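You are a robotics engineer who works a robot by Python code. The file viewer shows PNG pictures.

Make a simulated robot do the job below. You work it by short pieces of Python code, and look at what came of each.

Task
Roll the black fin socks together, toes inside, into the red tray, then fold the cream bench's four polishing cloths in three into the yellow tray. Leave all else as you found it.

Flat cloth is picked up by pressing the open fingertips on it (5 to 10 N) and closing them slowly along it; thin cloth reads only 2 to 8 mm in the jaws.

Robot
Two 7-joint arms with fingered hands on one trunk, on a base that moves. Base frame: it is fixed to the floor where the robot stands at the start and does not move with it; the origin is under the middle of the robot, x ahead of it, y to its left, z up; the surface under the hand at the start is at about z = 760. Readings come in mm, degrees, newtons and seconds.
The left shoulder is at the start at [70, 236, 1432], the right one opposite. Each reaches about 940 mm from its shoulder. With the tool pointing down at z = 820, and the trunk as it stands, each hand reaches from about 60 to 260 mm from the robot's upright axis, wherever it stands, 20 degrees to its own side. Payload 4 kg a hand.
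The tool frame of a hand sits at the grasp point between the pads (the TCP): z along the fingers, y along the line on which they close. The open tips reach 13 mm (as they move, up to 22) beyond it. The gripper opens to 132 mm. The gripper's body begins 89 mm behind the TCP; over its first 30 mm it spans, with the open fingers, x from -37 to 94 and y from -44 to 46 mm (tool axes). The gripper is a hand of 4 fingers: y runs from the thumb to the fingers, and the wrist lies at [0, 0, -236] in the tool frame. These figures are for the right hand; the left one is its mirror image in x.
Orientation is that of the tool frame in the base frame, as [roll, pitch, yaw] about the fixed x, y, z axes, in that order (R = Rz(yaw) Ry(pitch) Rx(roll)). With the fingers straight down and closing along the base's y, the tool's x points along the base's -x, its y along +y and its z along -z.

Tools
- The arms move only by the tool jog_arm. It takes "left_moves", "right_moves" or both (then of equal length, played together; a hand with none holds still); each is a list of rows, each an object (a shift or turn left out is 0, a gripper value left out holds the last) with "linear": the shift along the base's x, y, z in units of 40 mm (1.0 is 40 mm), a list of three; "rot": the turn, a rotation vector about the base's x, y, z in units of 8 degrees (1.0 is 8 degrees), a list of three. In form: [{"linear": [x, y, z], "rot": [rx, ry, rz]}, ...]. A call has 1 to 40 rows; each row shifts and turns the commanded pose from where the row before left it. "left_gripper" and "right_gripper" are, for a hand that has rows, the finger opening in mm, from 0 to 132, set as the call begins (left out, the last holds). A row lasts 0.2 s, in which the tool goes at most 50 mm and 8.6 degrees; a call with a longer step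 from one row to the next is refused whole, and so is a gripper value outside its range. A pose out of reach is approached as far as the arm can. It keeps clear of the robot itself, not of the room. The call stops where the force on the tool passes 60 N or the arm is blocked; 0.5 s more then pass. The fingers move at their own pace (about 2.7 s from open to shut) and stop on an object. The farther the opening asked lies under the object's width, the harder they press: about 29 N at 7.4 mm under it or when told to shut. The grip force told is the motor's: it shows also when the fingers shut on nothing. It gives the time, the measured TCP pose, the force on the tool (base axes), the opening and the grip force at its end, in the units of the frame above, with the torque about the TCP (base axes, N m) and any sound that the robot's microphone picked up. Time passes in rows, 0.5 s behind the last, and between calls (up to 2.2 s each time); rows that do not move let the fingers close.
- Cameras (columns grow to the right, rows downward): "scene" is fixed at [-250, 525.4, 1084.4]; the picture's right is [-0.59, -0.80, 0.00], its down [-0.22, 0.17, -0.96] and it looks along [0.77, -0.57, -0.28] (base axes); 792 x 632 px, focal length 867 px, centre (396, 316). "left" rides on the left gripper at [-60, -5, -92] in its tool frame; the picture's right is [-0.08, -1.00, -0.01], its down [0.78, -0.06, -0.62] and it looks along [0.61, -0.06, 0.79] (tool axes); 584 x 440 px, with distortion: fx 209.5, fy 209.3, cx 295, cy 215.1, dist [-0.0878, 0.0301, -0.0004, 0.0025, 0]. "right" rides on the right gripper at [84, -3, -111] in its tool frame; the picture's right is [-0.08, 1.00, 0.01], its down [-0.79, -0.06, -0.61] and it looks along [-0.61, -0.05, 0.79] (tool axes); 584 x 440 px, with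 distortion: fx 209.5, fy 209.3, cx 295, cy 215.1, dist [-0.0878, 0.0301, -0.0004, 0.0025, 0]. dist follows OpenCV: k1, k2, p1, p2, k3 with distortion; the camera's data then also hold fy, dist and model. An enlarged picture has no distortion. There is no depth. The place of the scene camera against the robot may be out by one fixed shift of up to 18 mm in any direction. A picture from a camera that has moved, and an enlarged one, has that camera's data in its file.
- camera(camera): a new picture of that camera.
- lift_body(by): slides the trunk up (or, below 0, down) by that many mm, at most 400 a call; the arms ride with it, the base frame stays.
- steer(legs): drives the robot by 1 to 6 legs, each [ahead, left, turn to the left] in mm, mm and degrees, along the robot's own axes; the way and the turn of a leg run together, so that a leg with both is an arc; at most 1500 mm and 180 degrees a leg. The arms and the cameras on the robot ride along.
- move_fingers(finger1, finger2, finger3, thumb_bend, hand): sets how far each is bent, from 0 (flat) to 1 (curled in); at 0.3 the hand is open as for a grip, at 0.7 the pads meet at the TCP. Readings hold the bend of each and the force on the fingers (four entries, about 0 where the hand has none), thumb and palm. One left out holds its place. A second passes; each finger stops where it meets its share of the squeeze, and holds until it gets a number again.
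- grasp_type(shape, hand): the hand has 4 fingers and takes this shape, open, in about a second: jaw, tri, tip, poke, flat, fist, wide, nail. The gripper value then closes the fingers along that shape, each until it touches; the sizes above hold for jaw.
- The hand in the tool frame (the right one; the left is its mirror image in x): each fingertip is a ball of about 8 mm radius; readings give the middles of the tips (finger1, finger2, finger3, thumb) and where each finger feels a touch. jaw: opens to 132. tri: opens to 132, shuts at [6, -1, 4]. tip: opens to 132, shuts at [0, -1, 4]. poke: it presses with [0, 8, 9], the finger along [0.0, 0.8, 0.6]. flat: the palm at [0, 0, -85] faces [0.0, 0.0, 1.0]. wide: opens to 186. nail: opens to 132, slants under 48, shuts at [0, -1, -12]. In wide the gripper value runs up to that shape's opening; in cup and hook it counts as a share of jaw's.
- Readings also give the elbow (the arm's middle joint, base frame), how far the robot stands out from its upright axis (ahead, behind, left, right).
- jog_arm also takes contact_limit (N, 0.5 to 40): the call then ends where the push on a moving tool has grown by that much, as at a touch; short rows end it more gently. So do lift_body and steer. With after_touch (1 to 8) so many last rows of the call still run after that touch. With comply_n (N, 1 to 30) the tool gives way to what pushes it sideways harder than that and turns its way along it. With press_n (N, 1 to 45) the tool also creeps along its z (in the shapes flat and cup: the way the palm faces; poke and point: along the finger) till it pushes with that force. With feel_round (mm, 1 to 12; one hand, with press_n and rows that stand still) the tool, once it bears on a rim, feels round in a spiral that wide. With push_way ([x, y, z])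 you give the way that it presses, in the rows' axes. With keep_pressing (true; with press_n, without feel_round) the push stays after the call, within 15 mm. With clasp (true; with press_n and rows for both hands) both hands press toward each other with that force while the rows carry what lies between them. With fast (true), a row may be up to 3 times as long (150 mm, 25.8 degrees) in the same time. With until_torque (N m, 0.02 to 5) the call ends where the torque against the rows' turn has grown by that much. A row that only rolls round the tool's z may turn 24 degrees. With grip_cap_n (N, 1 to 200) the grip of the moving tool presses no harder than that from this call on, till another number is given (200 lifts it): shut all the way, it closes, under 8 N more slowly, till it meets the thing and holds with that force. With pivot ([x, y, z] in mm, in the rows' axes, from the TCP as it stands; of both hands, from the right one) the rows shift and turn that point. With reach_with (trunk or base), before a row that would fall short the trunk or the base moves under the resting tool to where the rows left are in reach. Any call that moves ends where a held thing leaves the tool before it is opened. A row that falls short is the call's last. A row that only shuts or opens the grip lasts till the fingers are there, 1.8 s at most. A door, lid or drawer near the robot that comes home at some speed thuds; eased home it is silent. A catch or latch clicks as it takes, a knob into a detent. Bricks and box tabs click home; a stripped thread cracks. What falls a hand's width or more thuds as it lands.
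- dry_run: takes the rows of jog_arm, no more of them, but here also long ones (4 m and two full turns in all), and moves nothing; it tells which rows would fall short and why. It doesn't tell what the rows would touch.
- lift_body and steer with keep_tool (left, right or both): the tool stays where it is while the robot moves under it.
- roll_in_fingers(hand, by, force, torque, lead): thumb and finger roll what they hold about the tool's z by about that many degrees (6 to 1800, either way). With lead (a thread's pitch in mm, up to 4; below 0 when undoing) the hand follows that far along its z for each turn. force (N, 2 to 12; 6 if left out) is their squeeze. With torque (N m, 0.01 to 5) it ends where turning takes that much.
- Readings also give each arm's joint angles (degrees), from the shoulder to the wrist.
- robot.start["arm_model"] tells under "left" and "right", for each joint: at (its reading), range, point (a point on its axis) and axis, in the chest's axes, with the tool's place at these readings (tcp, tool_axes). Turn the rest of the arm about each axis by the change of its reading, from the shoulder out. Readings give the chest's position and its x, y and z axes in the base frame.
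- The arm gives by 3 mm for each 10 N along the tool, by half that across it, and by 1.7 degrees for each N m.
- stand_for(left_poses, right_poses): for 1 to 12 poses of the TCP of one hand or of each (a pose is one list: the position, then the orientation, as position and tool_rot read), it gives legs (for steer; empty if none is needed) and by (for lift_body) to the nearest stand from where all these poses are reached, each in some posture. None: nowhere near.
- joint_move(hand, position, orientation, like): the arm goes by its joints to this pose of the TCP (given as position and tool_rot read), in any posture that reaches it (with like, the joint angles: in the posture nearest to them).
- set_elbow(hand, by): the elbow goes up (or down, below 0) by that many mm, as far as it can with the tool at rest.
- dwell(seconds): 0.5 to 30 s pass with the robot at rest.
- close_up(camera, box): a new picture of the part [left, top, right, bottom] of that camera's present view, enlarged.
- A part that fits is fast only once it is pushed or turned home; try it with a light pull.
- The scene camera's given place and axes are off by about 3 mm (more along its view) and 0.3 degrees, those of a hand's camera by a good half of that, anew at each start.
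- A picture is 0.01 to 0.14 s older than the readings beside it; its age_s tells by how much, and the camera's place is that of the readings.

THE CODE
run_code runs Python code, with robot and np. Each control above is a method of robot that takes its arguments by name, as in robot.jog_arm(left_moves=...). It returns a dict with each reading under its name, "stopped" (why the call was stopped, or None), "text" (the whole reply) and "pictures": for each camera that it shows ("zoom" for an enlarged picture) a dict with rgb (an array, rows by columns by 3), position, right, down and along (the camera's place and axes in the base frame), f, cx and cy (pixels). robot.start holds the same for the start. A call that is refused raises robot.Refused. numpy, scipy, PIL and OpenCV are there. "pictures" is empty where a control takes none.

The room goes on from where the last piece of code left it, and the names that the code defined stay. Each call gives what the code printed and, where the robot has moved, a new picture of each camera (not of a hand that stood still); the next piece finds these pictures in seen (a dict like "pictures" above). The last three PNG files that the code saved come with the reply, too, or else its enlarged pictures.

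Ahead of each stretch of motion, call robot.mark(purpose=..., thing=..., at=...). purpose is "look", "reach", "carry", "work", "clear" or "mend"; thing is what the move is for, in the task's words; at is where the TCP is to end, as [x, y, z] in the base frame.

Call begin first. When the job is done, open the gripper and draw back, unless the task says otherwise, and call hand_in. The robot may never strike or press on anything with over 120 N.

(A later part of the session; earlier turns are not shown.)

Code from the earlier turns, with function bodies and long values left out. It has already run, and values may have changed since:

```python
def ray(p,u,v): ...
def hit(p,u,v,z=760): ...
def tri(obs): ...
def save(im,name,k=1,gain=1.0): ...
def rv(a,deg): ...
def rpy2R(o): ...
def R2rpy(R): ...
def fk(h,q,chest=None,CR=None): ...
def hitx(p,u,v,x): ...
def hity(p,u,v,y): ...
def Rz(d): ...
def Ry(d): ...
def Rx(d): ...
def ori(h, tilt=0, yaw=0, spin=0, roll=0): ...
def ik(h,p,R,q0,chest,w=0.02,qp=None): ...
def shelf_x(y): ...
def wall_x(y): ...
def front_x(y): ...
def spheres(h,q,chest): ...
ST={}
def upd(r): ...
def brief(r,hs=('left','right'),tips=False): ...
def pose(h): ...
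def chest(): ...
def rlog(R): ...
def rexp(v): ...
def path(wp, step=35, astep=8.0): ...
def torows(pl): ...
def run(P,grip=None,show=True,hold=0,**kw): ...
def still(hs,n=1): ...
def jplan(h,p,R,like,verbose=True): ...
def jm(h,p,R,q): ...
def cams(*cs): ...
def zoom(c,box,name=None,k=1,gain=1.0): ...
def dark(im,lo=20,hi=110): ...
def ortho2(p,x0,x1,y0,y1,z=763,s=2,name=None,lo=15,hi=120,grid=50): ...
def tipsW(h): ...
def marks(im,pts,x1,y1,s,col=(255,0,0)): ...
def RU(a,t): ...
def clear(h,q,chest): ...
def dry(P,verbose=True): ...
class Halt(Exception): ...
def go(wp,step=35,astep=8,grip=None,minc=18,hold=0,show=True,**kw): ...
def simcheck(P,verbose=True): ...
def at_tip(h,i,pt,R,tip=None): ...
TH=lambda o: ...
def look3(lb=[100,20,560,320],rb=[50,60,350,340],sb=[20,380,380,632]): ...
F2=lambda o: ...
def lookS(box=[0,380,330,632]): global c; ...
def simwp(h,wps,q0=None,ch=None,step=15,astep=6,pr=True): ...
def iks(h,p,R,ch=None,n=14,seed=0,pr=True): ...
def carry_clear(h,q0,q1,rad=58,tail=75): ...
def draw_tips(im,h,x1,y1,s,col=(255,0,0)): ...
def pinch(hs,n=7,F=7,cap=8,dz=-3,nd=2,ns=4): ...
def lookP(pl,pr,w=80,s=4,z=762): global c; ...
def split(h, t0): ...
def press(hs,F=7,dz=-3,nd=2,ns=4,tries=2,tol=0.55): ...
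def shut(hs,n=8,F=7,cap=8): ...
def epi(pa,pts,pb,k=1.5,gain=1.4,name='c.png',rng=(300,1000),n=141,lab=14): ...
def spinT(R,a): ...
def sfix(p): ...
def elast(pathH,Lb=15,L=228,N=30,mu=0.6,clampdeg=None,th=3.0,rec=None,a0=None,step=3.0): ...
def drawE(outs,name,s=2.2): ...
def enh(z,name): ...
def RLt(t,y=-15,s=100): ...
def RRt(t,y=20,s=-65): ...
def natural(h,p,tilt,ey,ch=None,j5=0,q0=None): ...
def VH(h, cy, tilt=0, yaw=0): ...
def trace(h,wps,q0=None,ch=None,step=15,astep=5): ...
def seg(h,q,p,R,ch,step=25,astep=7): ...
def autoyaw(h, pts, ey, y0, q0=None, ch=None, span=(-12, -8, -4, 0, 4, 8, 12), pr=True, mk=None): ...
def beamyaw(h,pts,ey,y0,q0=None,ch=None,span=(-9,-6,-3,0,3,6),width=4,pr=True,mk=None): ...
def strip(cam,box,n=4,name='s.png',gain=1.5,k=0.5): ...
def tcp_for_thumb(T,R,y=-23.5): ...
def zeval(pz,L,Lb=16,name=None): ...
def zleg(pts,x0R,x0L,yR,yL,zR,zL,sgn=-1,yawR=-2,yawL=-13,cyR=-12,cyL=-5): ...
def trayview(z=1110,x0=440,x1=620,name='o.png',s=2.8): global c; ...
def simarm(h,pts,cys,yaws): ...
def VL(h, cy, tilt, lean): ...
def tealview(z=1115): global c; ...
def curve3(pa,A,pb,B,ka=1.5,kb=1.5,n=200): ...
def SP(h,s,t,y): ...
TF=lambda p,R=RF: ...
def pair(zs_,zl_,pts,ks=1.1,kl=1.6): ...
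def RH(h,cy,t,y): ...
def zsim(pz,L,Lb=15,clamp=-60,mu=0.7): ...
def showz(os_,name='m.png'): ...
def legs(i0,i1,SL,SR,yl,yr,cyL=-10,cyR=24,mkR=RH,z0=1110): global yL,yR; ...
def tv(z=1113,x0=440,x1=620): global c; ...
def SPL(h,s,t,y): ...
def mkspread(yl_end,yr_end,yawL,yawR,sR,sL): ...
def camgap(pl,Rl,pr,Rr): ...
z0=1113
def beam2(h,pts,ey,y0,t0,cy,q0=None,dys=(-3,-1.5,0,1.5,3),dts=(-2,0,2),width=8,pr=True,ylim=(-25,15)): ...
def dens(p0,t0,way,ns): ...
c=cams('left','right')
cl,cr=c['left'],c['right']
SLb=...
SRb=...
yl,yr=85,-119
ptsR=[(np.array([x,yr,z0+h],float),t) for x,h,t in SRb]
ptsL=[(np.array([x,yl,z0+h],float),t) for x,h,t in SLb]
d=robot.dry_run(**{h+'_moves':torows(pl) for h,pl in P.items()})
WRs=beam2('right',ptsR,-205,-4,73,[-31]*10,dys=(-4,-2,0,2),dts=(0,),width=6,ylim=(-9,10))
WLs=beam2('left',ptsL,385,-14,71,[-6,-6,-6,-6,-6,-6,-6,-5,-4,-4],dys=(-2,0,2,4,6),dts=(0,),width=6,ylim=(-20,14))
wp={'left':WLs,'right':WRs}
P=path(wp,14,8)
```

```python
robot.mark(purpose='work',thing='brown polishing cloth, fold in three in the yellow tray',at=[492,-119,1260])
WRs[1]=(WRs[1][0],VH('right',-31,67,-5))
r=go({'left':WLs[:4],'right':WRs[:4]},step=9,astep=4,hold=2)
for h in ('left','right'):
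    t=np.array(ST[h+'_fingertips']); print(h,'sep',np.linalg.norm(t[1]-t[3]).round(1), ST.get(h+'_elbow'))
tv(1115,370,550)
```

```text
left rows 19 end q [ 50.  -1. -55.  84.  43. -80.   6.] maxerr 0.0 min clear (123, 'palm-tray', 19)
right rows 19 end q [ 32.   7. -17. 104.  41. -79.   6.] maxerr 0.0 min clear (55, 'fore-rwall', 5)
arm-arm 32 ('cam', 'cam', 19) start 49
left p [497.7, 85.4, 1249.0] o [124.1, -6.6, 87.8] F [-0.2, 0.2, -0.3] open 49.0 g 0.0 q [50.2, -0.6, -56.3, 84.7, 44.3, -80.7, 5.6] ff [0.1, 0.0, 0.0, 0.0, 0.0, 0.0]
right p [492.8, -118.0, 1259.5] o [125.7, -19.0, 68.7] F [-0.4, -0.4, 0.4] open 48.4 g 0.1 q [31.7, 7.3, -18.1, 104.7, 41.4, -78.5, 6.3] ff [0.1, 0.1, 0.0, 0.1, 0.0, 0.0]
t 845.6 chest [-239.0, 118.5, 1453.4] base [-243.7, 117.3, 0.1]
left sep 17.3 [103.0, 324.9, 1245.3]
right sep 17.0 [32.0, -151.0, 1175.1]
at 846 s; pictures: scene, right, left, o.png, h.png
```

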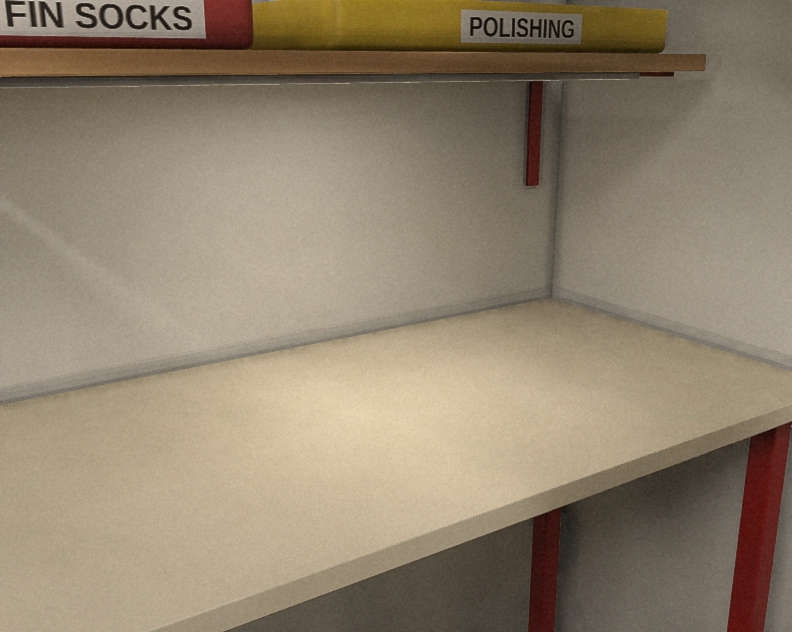

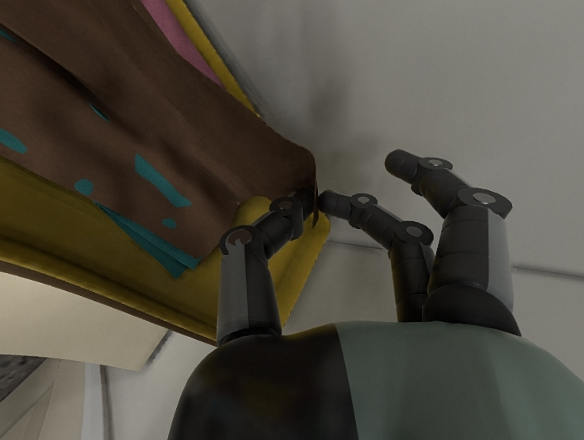

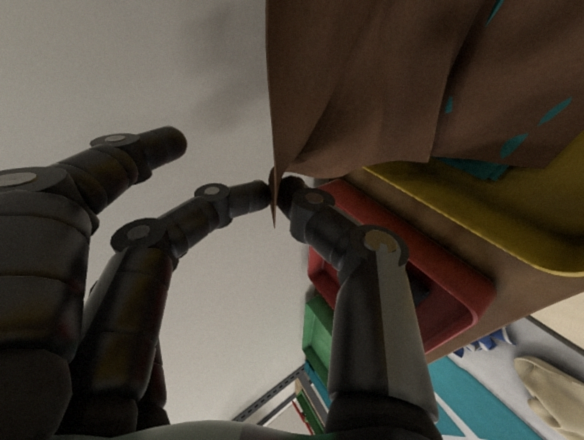

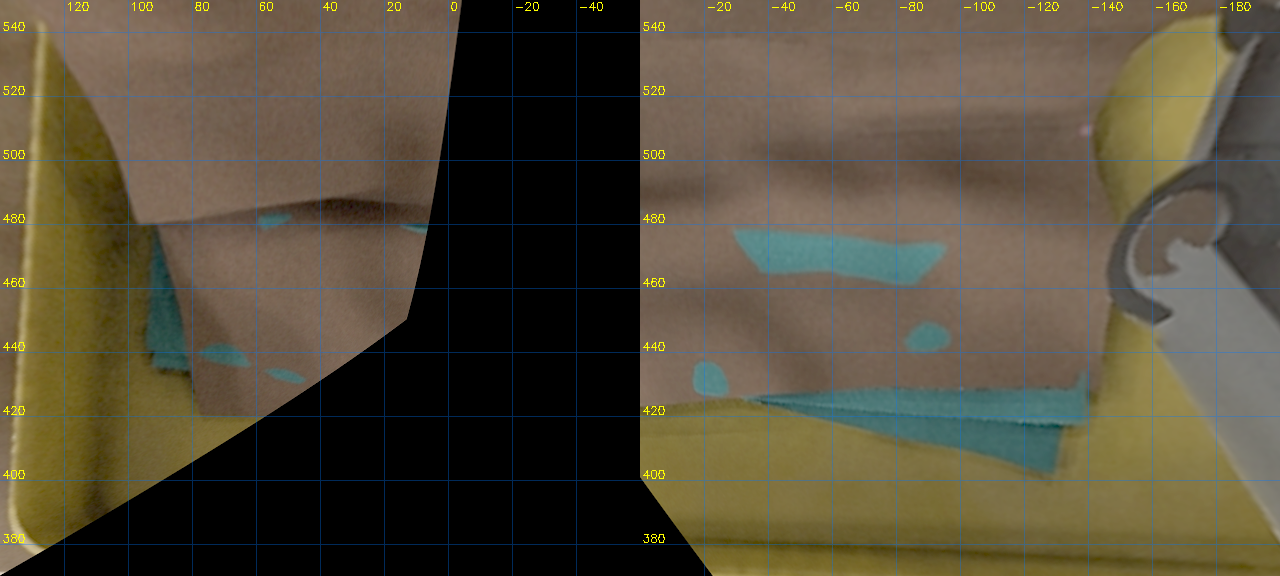

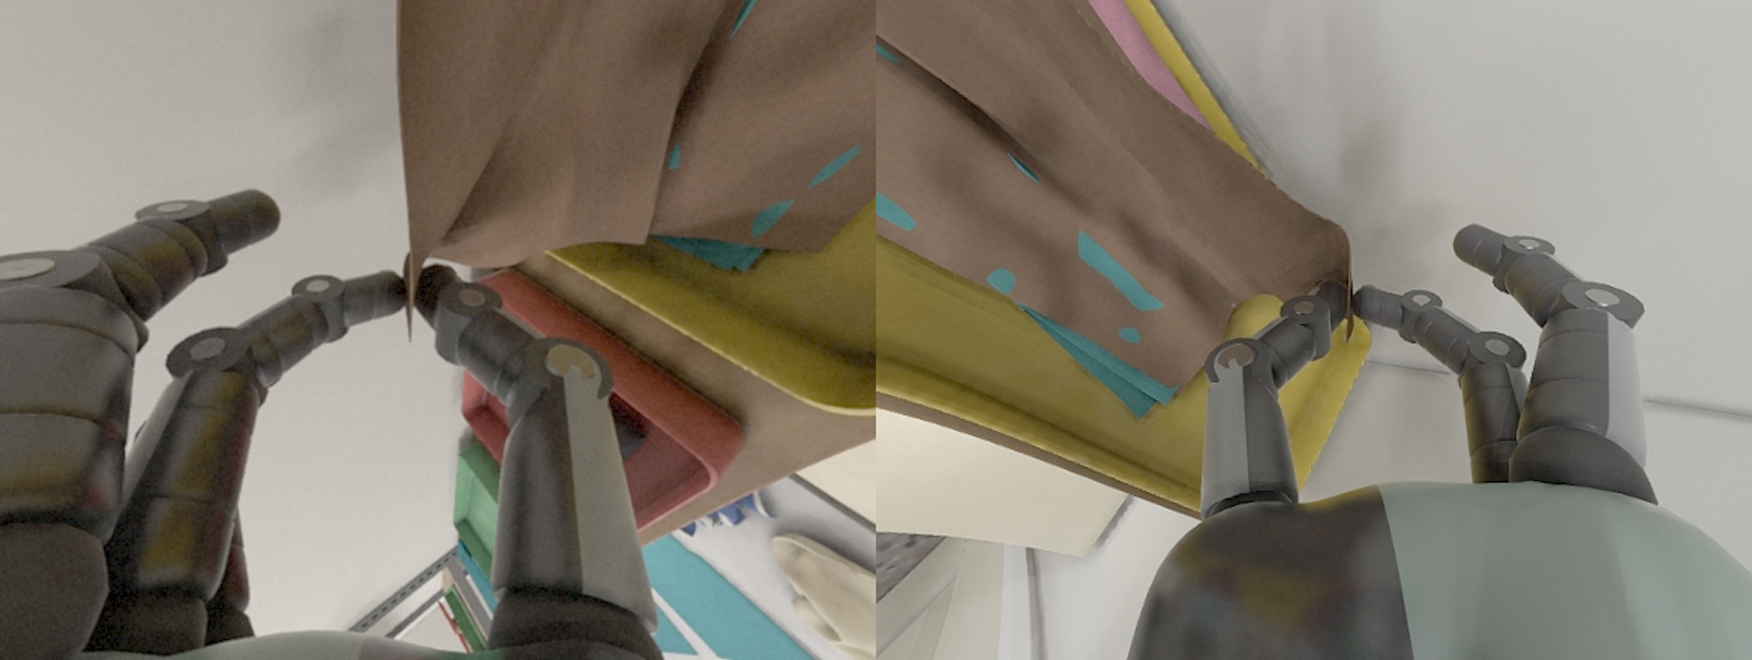

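```python
zl=zoom('left',[330,0,584,200],'zl.png',k=1.6,gain=2.0)
zr=zoom('right',[0,40,300,290],'zr.png',k=1.6,gain=1.9)
for S,Ls in (([(437,240),(437,217),(473,179),(498,136),(476,125),(427,96),(403,63),(432,65),(467,47),(483,27)],(230,238)),([(432,255),(436,235),(470,194),(493,147),(477,133),(428,99),(404,64),(433,66),(468,47),(483,27)],(236,244))):
  for L in Ls:
    print(L,end=' '); o=zsim(S,L)
```

```text
230 edge 436 fold1 508 fold2 430 hand (483, 27) top 16
238 edge 426 fold1 504 fold2 429 hand (483, 27) top 16
236 edge 425 fold1 501 fold2 426 hand (483, 27) top 16
244 edge 424 fold1 506 fold2 428 hand (483, 27) top 16
at 849 s; pictures: zl.png, zr.png
```

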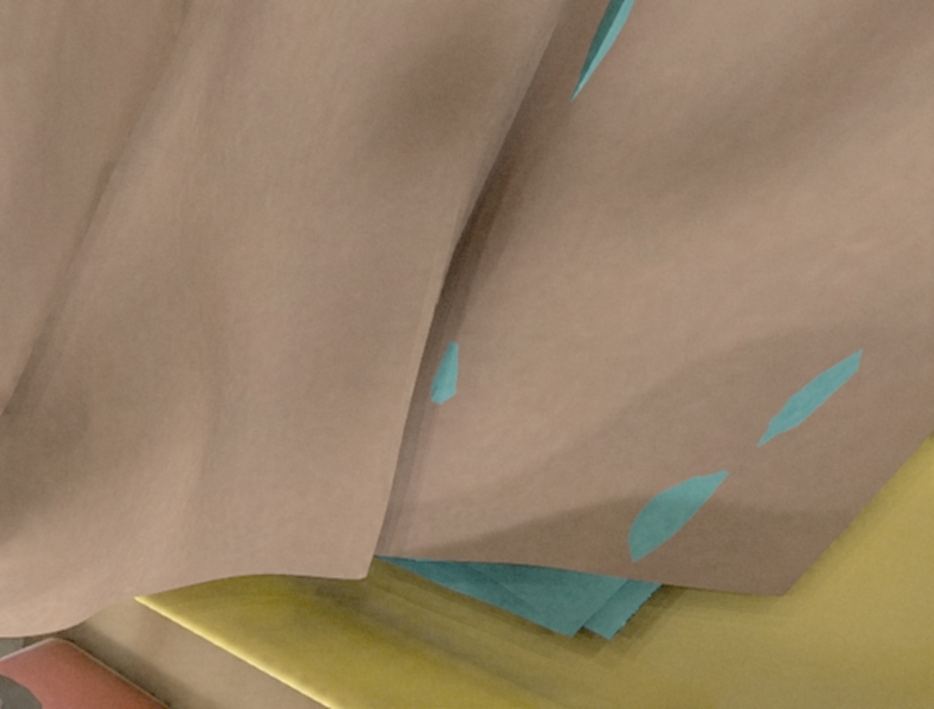

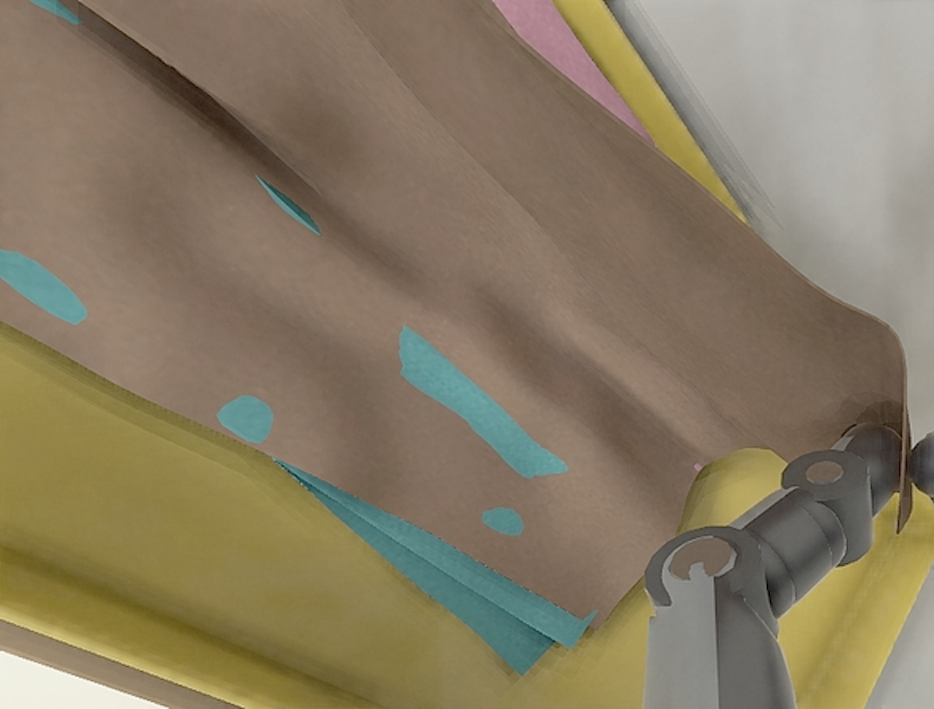

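```python
def hity(p,u,v,y):
    d=ray(p,u,v); return p['position']+d*(y-p['position'][1])/d[1]
for y in (85,92,100):
    print(y,[hity(zl,u/1.6,v/1.6,y).round()[[0,2]].tolist() for u,v in ((783,596),(640,580),(500,563),(380,555),(366,578),(240,574),(140,597),(70,628),(0,636))])
print(zl['position'],zr['position'])
# bulge line seen by both cameras
E=curve3(zl,[(460,225),(500,140),(555,20)],zr,[(0,-50),(80,20),(170,65),(250,135),(330,205),(420,280)],ka=1.6,kb=1.6)
X,e=tri([(zl,573/1.6,100/1.6),(zr,78/1.6,23/1.6)]); print(X.round(),e)
X,e=tri([(zl,573/1.6,100/1.6),(zr,258/1.6,177/1.6)]); print(X.round(),e)
```

```text
85 [[421.0, 1093.0], [438.0, 1104.0], [457.0, 1116.0], [474.0, 1130.0], [470.0, 1142.0], [486.0, 1160.0], [491.0, 1183.0], [491.0, 1202.0], [496.0, 1213.0]]
92 [[422.0, 1071.0], [441.0, 1084.0], [462.0, 1097.0], [480.0, 1113.0], [476.0, 1127.0], [494.0, 1146.0], [500.0, 1171.0], [499.0, 1192.0], [505.0, 1205.0]]
100 [[422.0, 1047.0], [444.0, 1061.0], [467.0, 1076.0], [488.0, 1093.0], [483.0, 1108.0], [503.0, 1130.0], [509.0, 1158.0], [509.0, 1182.0], [516.0, 1196.0]]
[ 414.3   21.3 1286.8] [ 420.5  -29.2 1341.7]
[ 507.   34. 1072.] 0.1
[ 509.   20. 1065.] 0.1
[ 513.    1. 1052.] 0.1
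[ 455.   20. 1201.] [7.371306800017211, 7.371306800017171]
[ 485.   16. 1107.] [2.910671492801703, 2.9106714928015736]
at 849 s; pictures: none, as the robot has not moved
```

```python
SLc=[(474,139,54),(428,103,49),(400,64,43),(430,65,40),(467,47,37),(484,27,34)]
SRc=[(474,139,53),(427,102,48),(402,65,42),(431,66,38),(467,47,33),(483,27,29)]
ptsR=[(np.array([x,yr,z0+h],float),t) for x,h,t in SRc]; ptsL=[(np.array([x,yl,z0+h],float),t) for x,h,t in SLc]
WRs=beam2('right',ptsR,-200,-8,56,[-31]*6,dys=(-2,0,2),dts=(0,),width=6,ylim=(-8,10))
WLs=beam2('left',ptsL,380,2,56,[-6,-6,-6,-6,-5,-5],dys=(-2,0,2),dts=(0,),width=6,ylim=(-20,4))
print([camgap(a[0],a[1],b[0],b[1])[0] for a,b in zip(WLs,WRs)])
P=path({'left':WLs,'right':WRs},9,4); W=simcheck(P); print(W)
if W>=18:
    r=go({'left':WLs[:3],'right':WRs[:3]},step=9,astep=4,hold=2)
    for h in ('left','right'):
        t=np.array(ST[h+'_fingertips']); print(h,'sep',np.linalg.norm(t[1]-t[3]).round(1), ST.get(h+'_elbow'))
    tv(1120,370,550)
```

```text
right [ 474. -119. 1252.] 53 -8 [ 31.  10. -20. 107.  43. -84.   8.] 0.0 -170 (100, 'fore-rwall')
right [ 427. -119. 1215.] 48 -8 [ 26.  17. -25. 113.  46. -90.  11.] 0.0 -203 (67, 'fore-rwall')
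right [ 402. -119. 1178.] 42 -8 [ 24.  18. -25. 114.  46. -94.  12.] 0.0 -209 (61, 'fore-rwall')
right [ 431. -119. 1179.] 38 -8 [ 29.  13. -22. 106.  44. -96.   9.] 0.0 -186 (78, 'palm-tray')
right [ 467. -119. 1160.] 33 -8 [ 34.   7. -17.  93.  41. -95.   6.] 0.0 -152 (64, 'palm-tray')
right [ 483. -119. 1140.] 29 -8 [ 37.   4. -15.  85.  39. -94.   5.] 0.0 -136 (48, 'palm-tray')
left [ 474.   85. 1252.] 54 4 [ 53.   2. -62.  88.  47. -88.   8.] 0.0 337 (129, 'palm-tray')
left [ 428.   85. 1216.] 49 4 [ 52.   5. -68.  94.  49. -95.  11.] 0.0 356 (104, 'palm-tray')
left [ 400.   85. 1177.] 43 4 [ 48.   5. -68.  95.  50. -98.  10.] 0.0 357 (82, 'palm-tray')
left [ 430.   85. 1178.] 40 4 [ 46.  -0. -58.  88.  46. -95.   4.] 0.0 326 (76, 'palm-tray')
left [ 467.   85. 1160.] 37 4 [ 45.  -7. -47.  77.  41. -89.   1.] 0.0 289 (60, 'palm-tray')
left [ 484.   85. 1140.] 34 4 [ 44.  -9. -41.  72.  27. -86.   9.] 0.1 279 (43, 'palm-tray')
[27, 28, 32, 34, 36, 38]
left rows 28 end q [ 44.  -9. -41.  72.  27. -86.   9.] maxerr 0.0 min clear (43, 'palm-tray', 28)
right rows 28 end q [ 37.   4. -15.  85.  40. -94.   4.] maxerr 0.0 min clear (48, 'palm-tray', 28)
arm-arm 27 ('cam', 'cam', 3) start 31
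43
left rows 16 end q [ 48.   5. -68.  95.  51. -98.  10.] maxerr 0.0 min clear (82, 'palm-tray', 16)
right rows 16 end q [ 24.  18. -25. 114.  47. -94.  12.] maxerr 0.0 min clear (60, 'fore-rwall', 16)
arm-arm 27 ('cam', 'cam', 3) start 31
left p [399.4, 85.5, 1177.7] o [137.7, -7.0, 86.4] F [0.0, 0.3, 0.0] open 49.0 g 0.0 q [48.8, 5.4, -67.5, 95.6, 49.8, -98.4, 10.3] ff [0.1, 0.0, 0.0, 0.0, 0.1, 0.0]
right p [401.4, -118.9, 1178.2] o [140.9, -15.1, 64.8] F [-0.4, -0.2, 0.1] open 48.4 g 0.1 q [23.8, 17.2, -24.4, 114.1, 45.5, -94.5, 11.7] ff [0.0, 0.0, 0.0, 0.1, 0.0, 0.0]
t 855.1 chest [-239.8, 118.1, 1453.3] base [-243.7, 117.3, 0.1]
left sep 17.3 [95.0, 358.1, 1233.0]
right sep 17.0 [-13.0, -207.1, 1157.9]
at 855 s; pictures: scene, right, left, o.png, h.png
```

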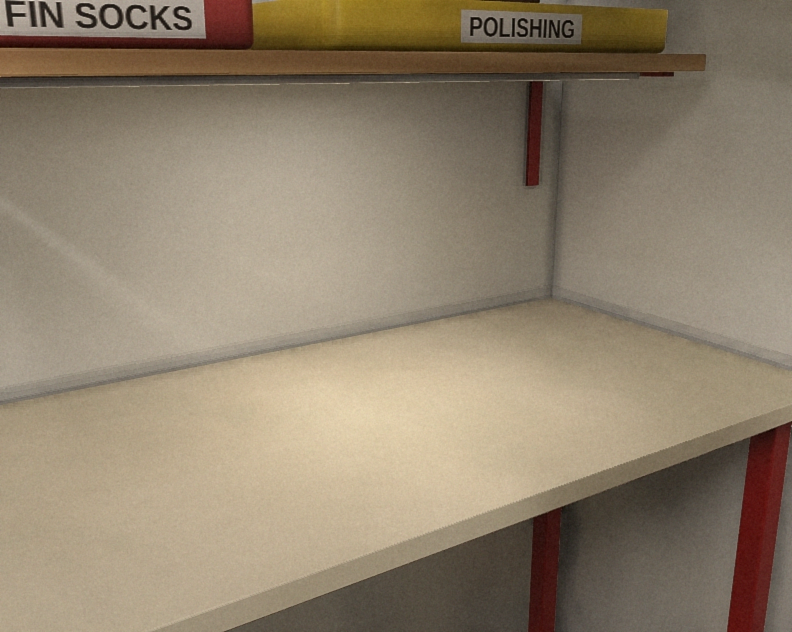

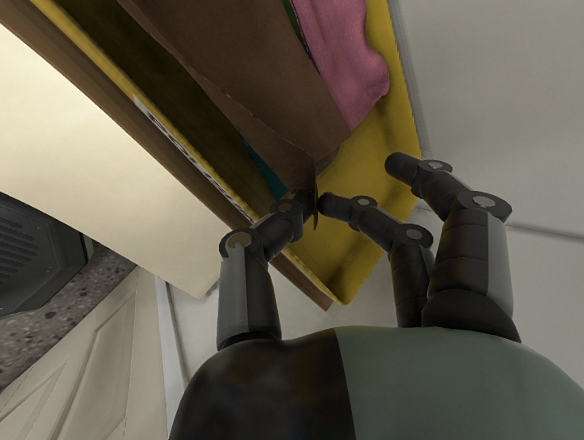

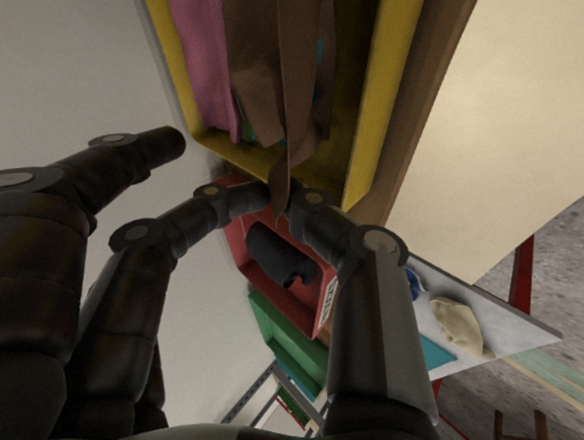

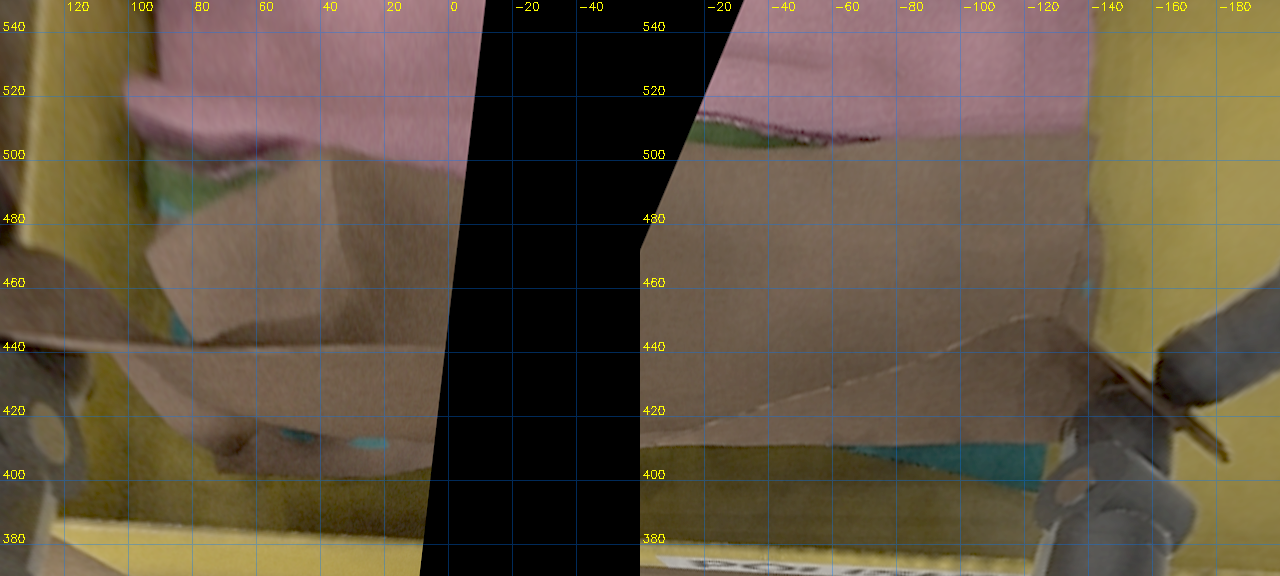

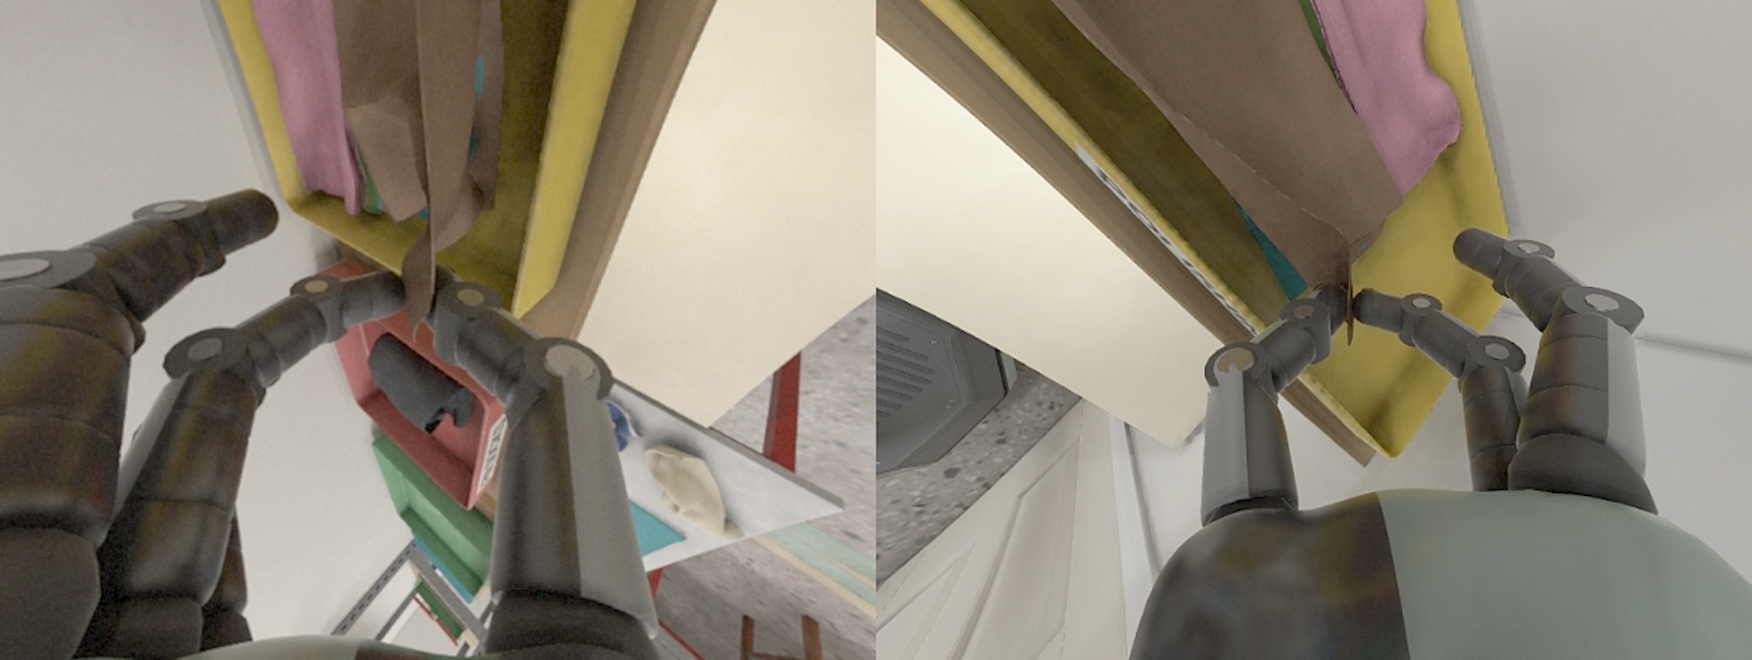

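```python
zl=zoom('left',[190,0,380,190],'zl.png',k=1.7,gain=2.2)
zr=zoom('right',[90,0,400,220],'zr.png',k=1.7,gain=2.1)
```

```text
at 859 s; pictures: zl.png, zr.png
```

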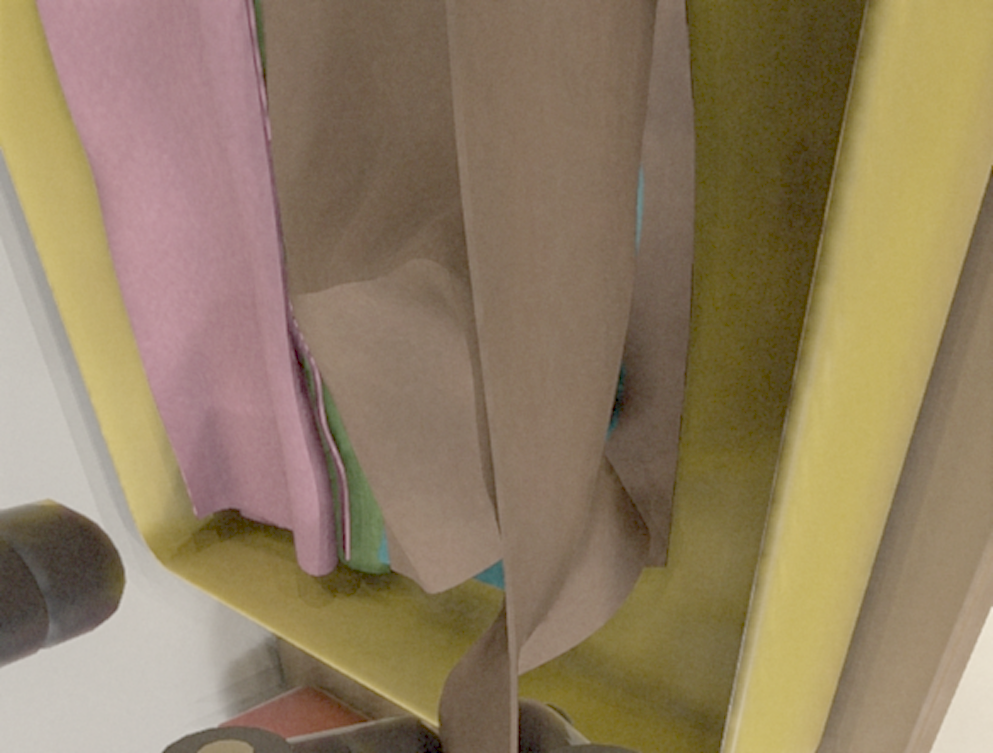

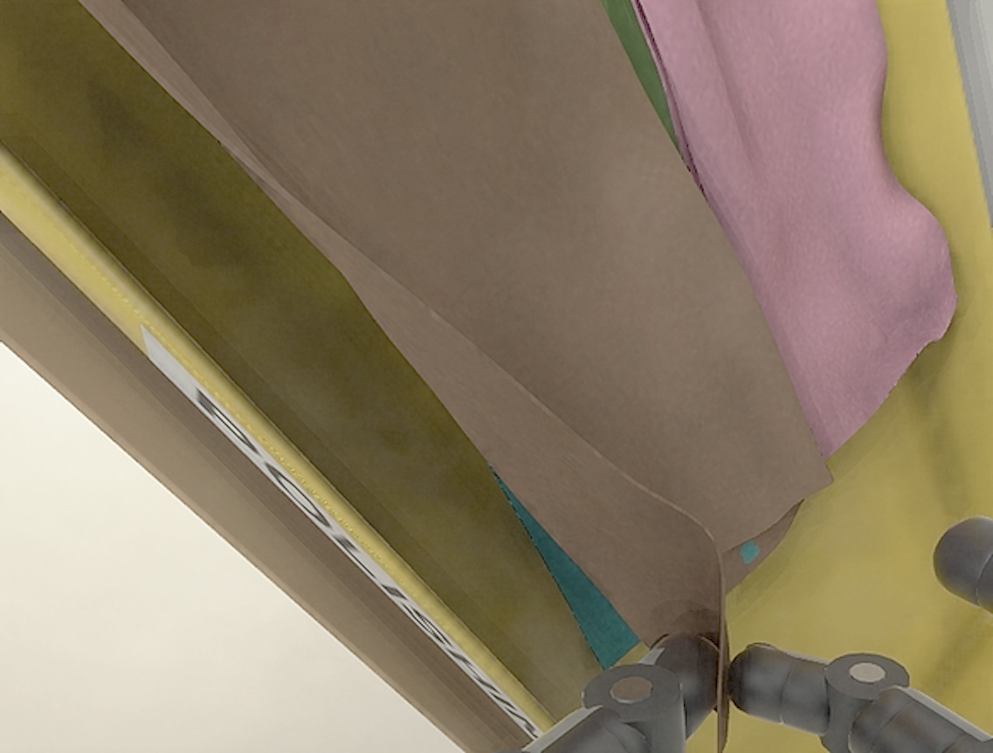

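```python
SLc=[(431,66,40),(470,48,37),(489,28,34)]
SRc=[(431,67,38),(468,49,33),(485,30,28)]
WL3=[(np.array([x,yl+i*0.7,z0+h],float),VH('left',-5.5,t,4)) for i,(x,h,t) in enumerate(SLc)]
WR3=[(np.array([x,yr-i*0.7,z0+h],float),VH('right',-30,t,-8)) for i,(x,h,t) in enumerate(SRc)]
robot.mark(purpose='work',thing='brown polishing cloth, lay the top third',at=[485,-120,1143])
r=go({'left':WL3,'right':WR3},step=8,astep=4,hold=2)
for h in ('left','right'):
    t=np.array(ST[h+'_fingertips']); print(h,'sep',np.linalg.norm(t[1]-t[3]).round(1), ST.get(h+'_elbow'))
tv(1128,380,560)
```

```text
left rows 14 end q [ 45.  -9. -40.  71.  23. -86.  11.] maxerr 0.0 min clear (44, 'palm-tray', 14)
right rows 14 end q [ 38.   4. -14.  84.  39. -95.   4.] maxerr 0.0 min clear (52, 'palm-tray', 14)
arm-arm 31 ('cam', 'cam', 4) start 33
left p [489.8, 86.1, 1140.3] o [146.1, -5.0, 86.4] F [-0.4, 0.5, -0.1] open 49.0 g 0.1 q [45.0, -11.8, -39.9, 68.7, 40.0, -84.3, -4.3] ff [0.0, 0.0, 0.0, 0.0, 0.0, 0.0]
right p [485.9, -121.0, 1143.0] o [153.7, -10.1, 62.1] F [0.3, -0.3, -0.2] open 48.5 g 0.1 q [38.0, 4.6, -14.6, 84.5, 38.2, -95.1, 4.8] ff [0.0, 0.1, 0.0, 0.1, 0.0, 0.0]
t 863.9 chest [-239.0, 118.1, 1453.5] base [-243.7, 117.3, 0.1]
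left sep 17.3 [79.9, 264.1, 1233.0]
right sep 16.8 [62.1, -137.0, 1199.1]
at 864 s; pictures: scene, right, left, o.png, h.png
```

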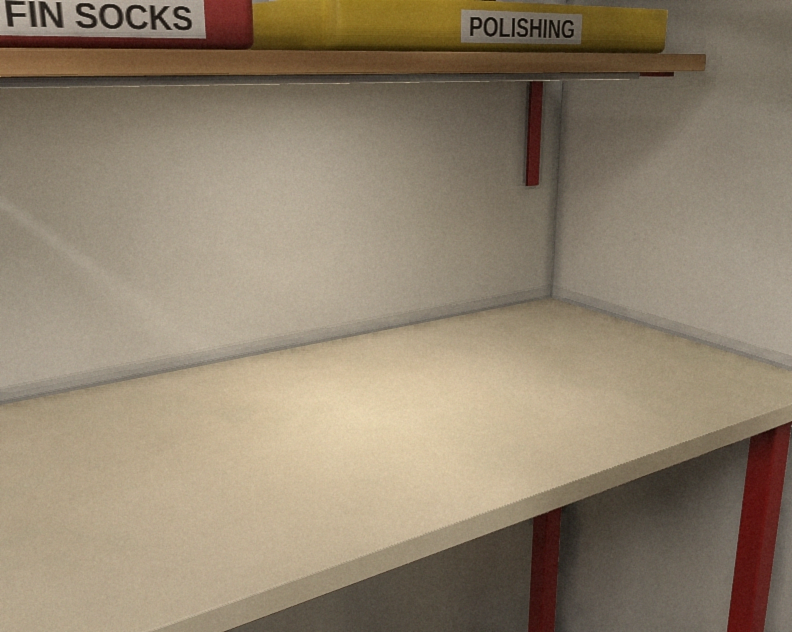

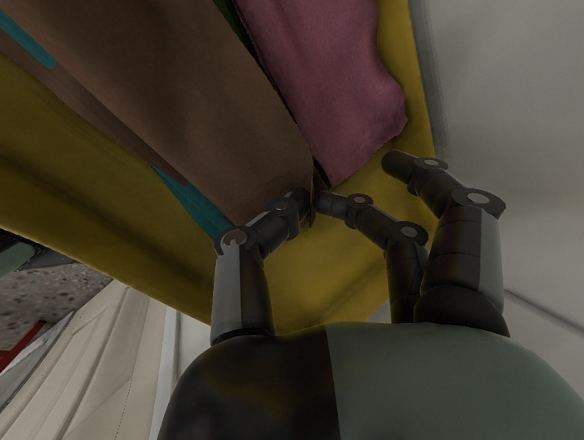

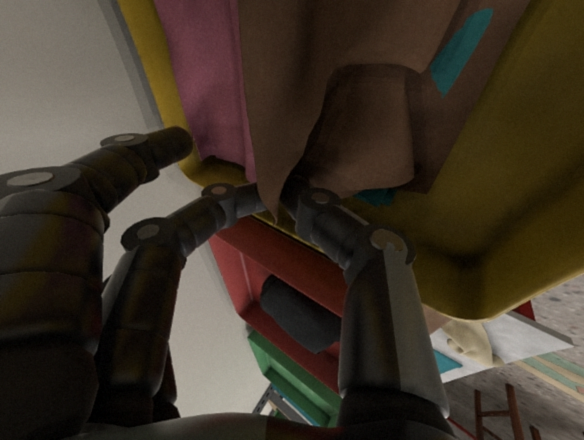

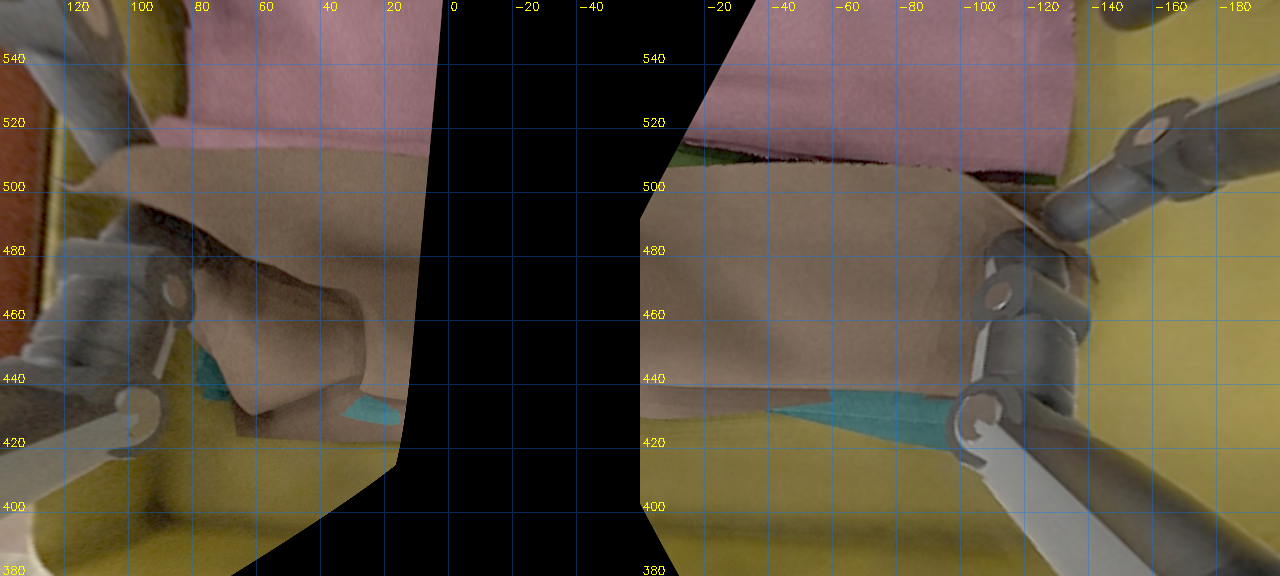

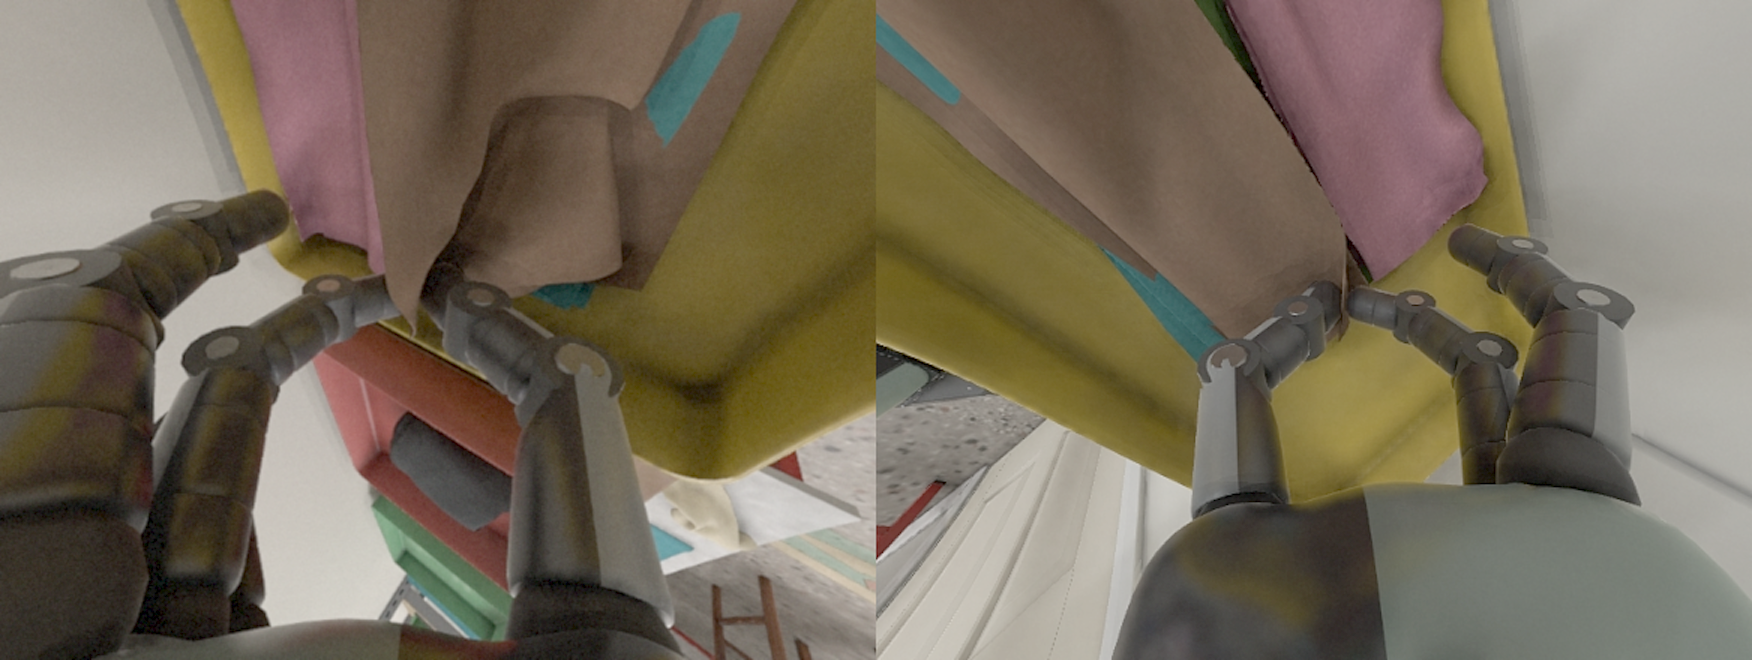

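```python
zl=zoom('left',[220,0,500,240],'zl.png',k=1.8,gain=2.3)
zr=zoom('right',[0,0,360,270],'zr.png',k=1.8,gain=2.2)
```

```text
at 868 s; pictures: zl.png, zr.png
```

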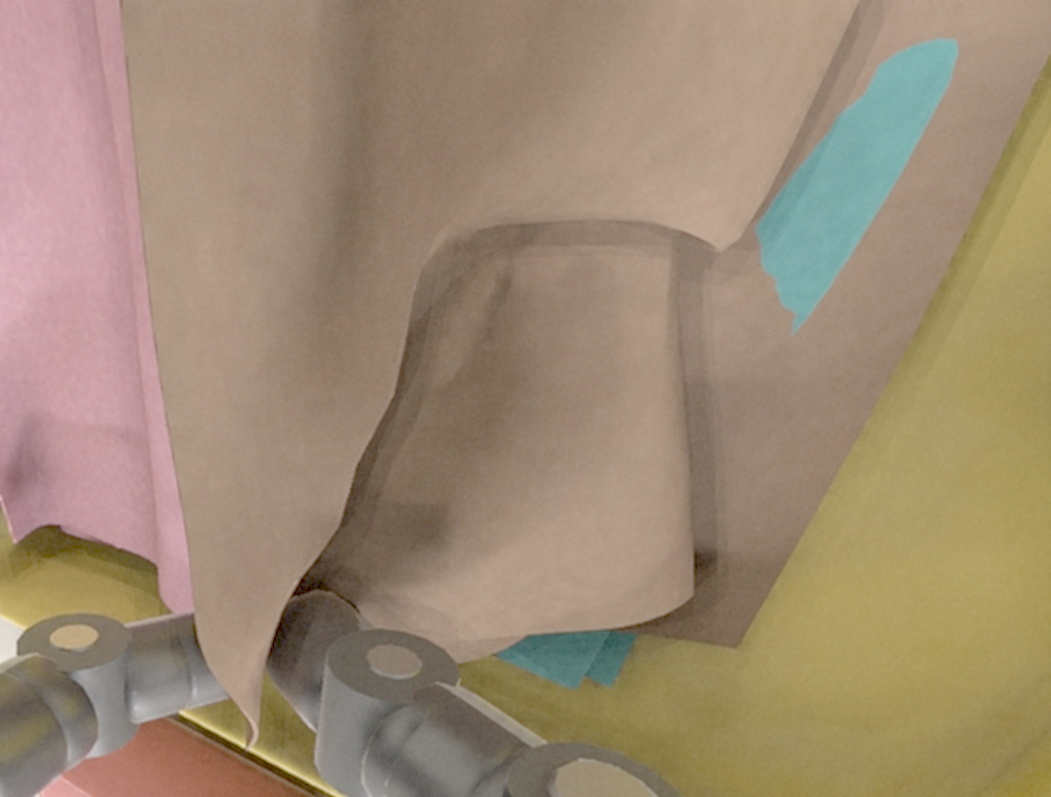

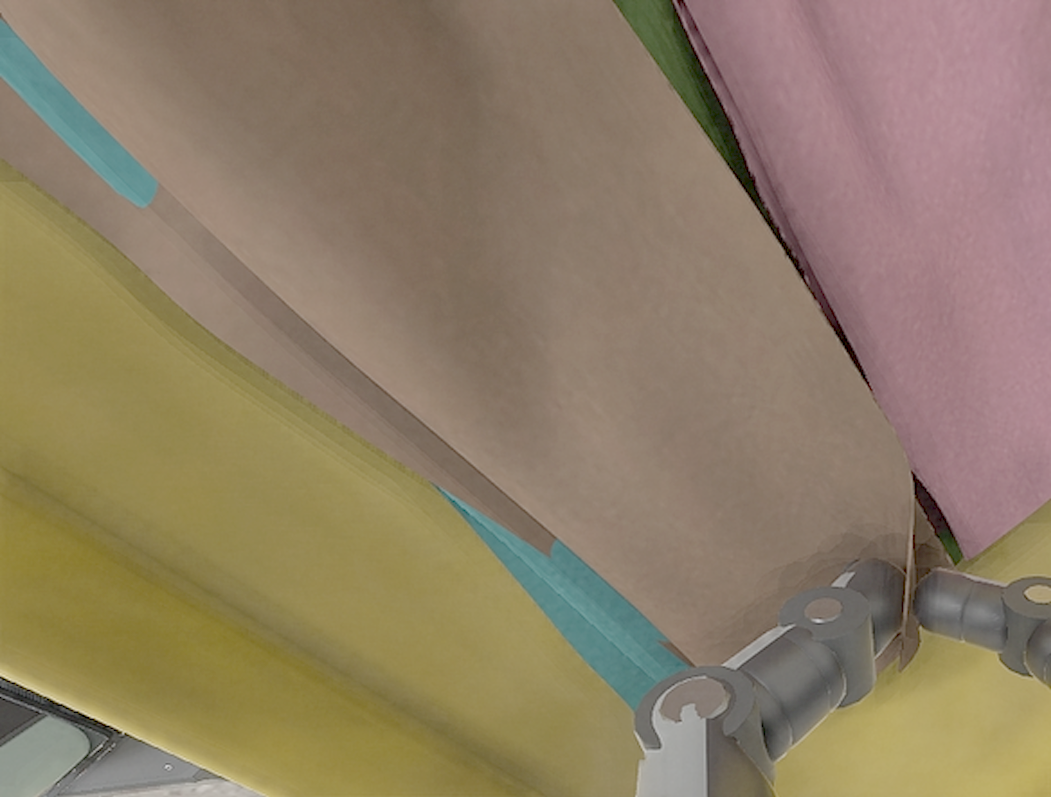

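```python
robot.mark(purpose='clear',thing='brown polishing cloth',at=[486,-121,1171])
upd(robot.move_fingers(hand='right',finger2=0.61))
upd(robot.move_fingers(hand='left',finger2=0.61))
pL,RL=pose('left'); pR,RR=pose('right')
r=go({'left':[(pL+[0,1,7],RL),(pL+[-2,3,30],RL)],'right':[(pR+[0,-1,7],RR),(pR+[-2,-3,30],RR)]},step=7,hold=2)
tv(1122,380,560)
```

```text
left rows 6 end q [ 47.  -8. -40.  73.  24. -90.  10.] maxerr 0.1 min clear (47, 'palm-tray', 1)
right rows 6 end q [ 40.   6. -16.  86.  38. -99.   6.] maxerr 0.0 min clear (55, 'palm-tray', 1)
arm-arm 40 ('cam', 'cam', 1) start 40
left p [487.4, 89.7, 1170.4] o [146.1, -5.0, 86.4] F [-0.4, 0.1, 0.2] open 46.8 g 0.1 q [47.5, -10.3, -41.4, 71.4, 41.0, -89.2, -4.3] ff [0.0, 0.0, 0.0, 0.0, 0.0, 0.0]
right p [482.9, -124.7, 1172.8] o [153.7, -10.1, 62.1] F [-0.1, -0.4, 0.0] open 46.6 g 0.0 q [40.2, 6.7, -16.1, 86.6, 38.0, -99.6, 6.0] ff [0.0, 0.0, 0.0, 0.0, 0.1, 0.0]
t 872.0 chest [-239.0, 118.1, 1453.5] base [-243.7, 117.3, 0.1]
at 872 s; pictures: scene, right, left, o.png, h.png
```

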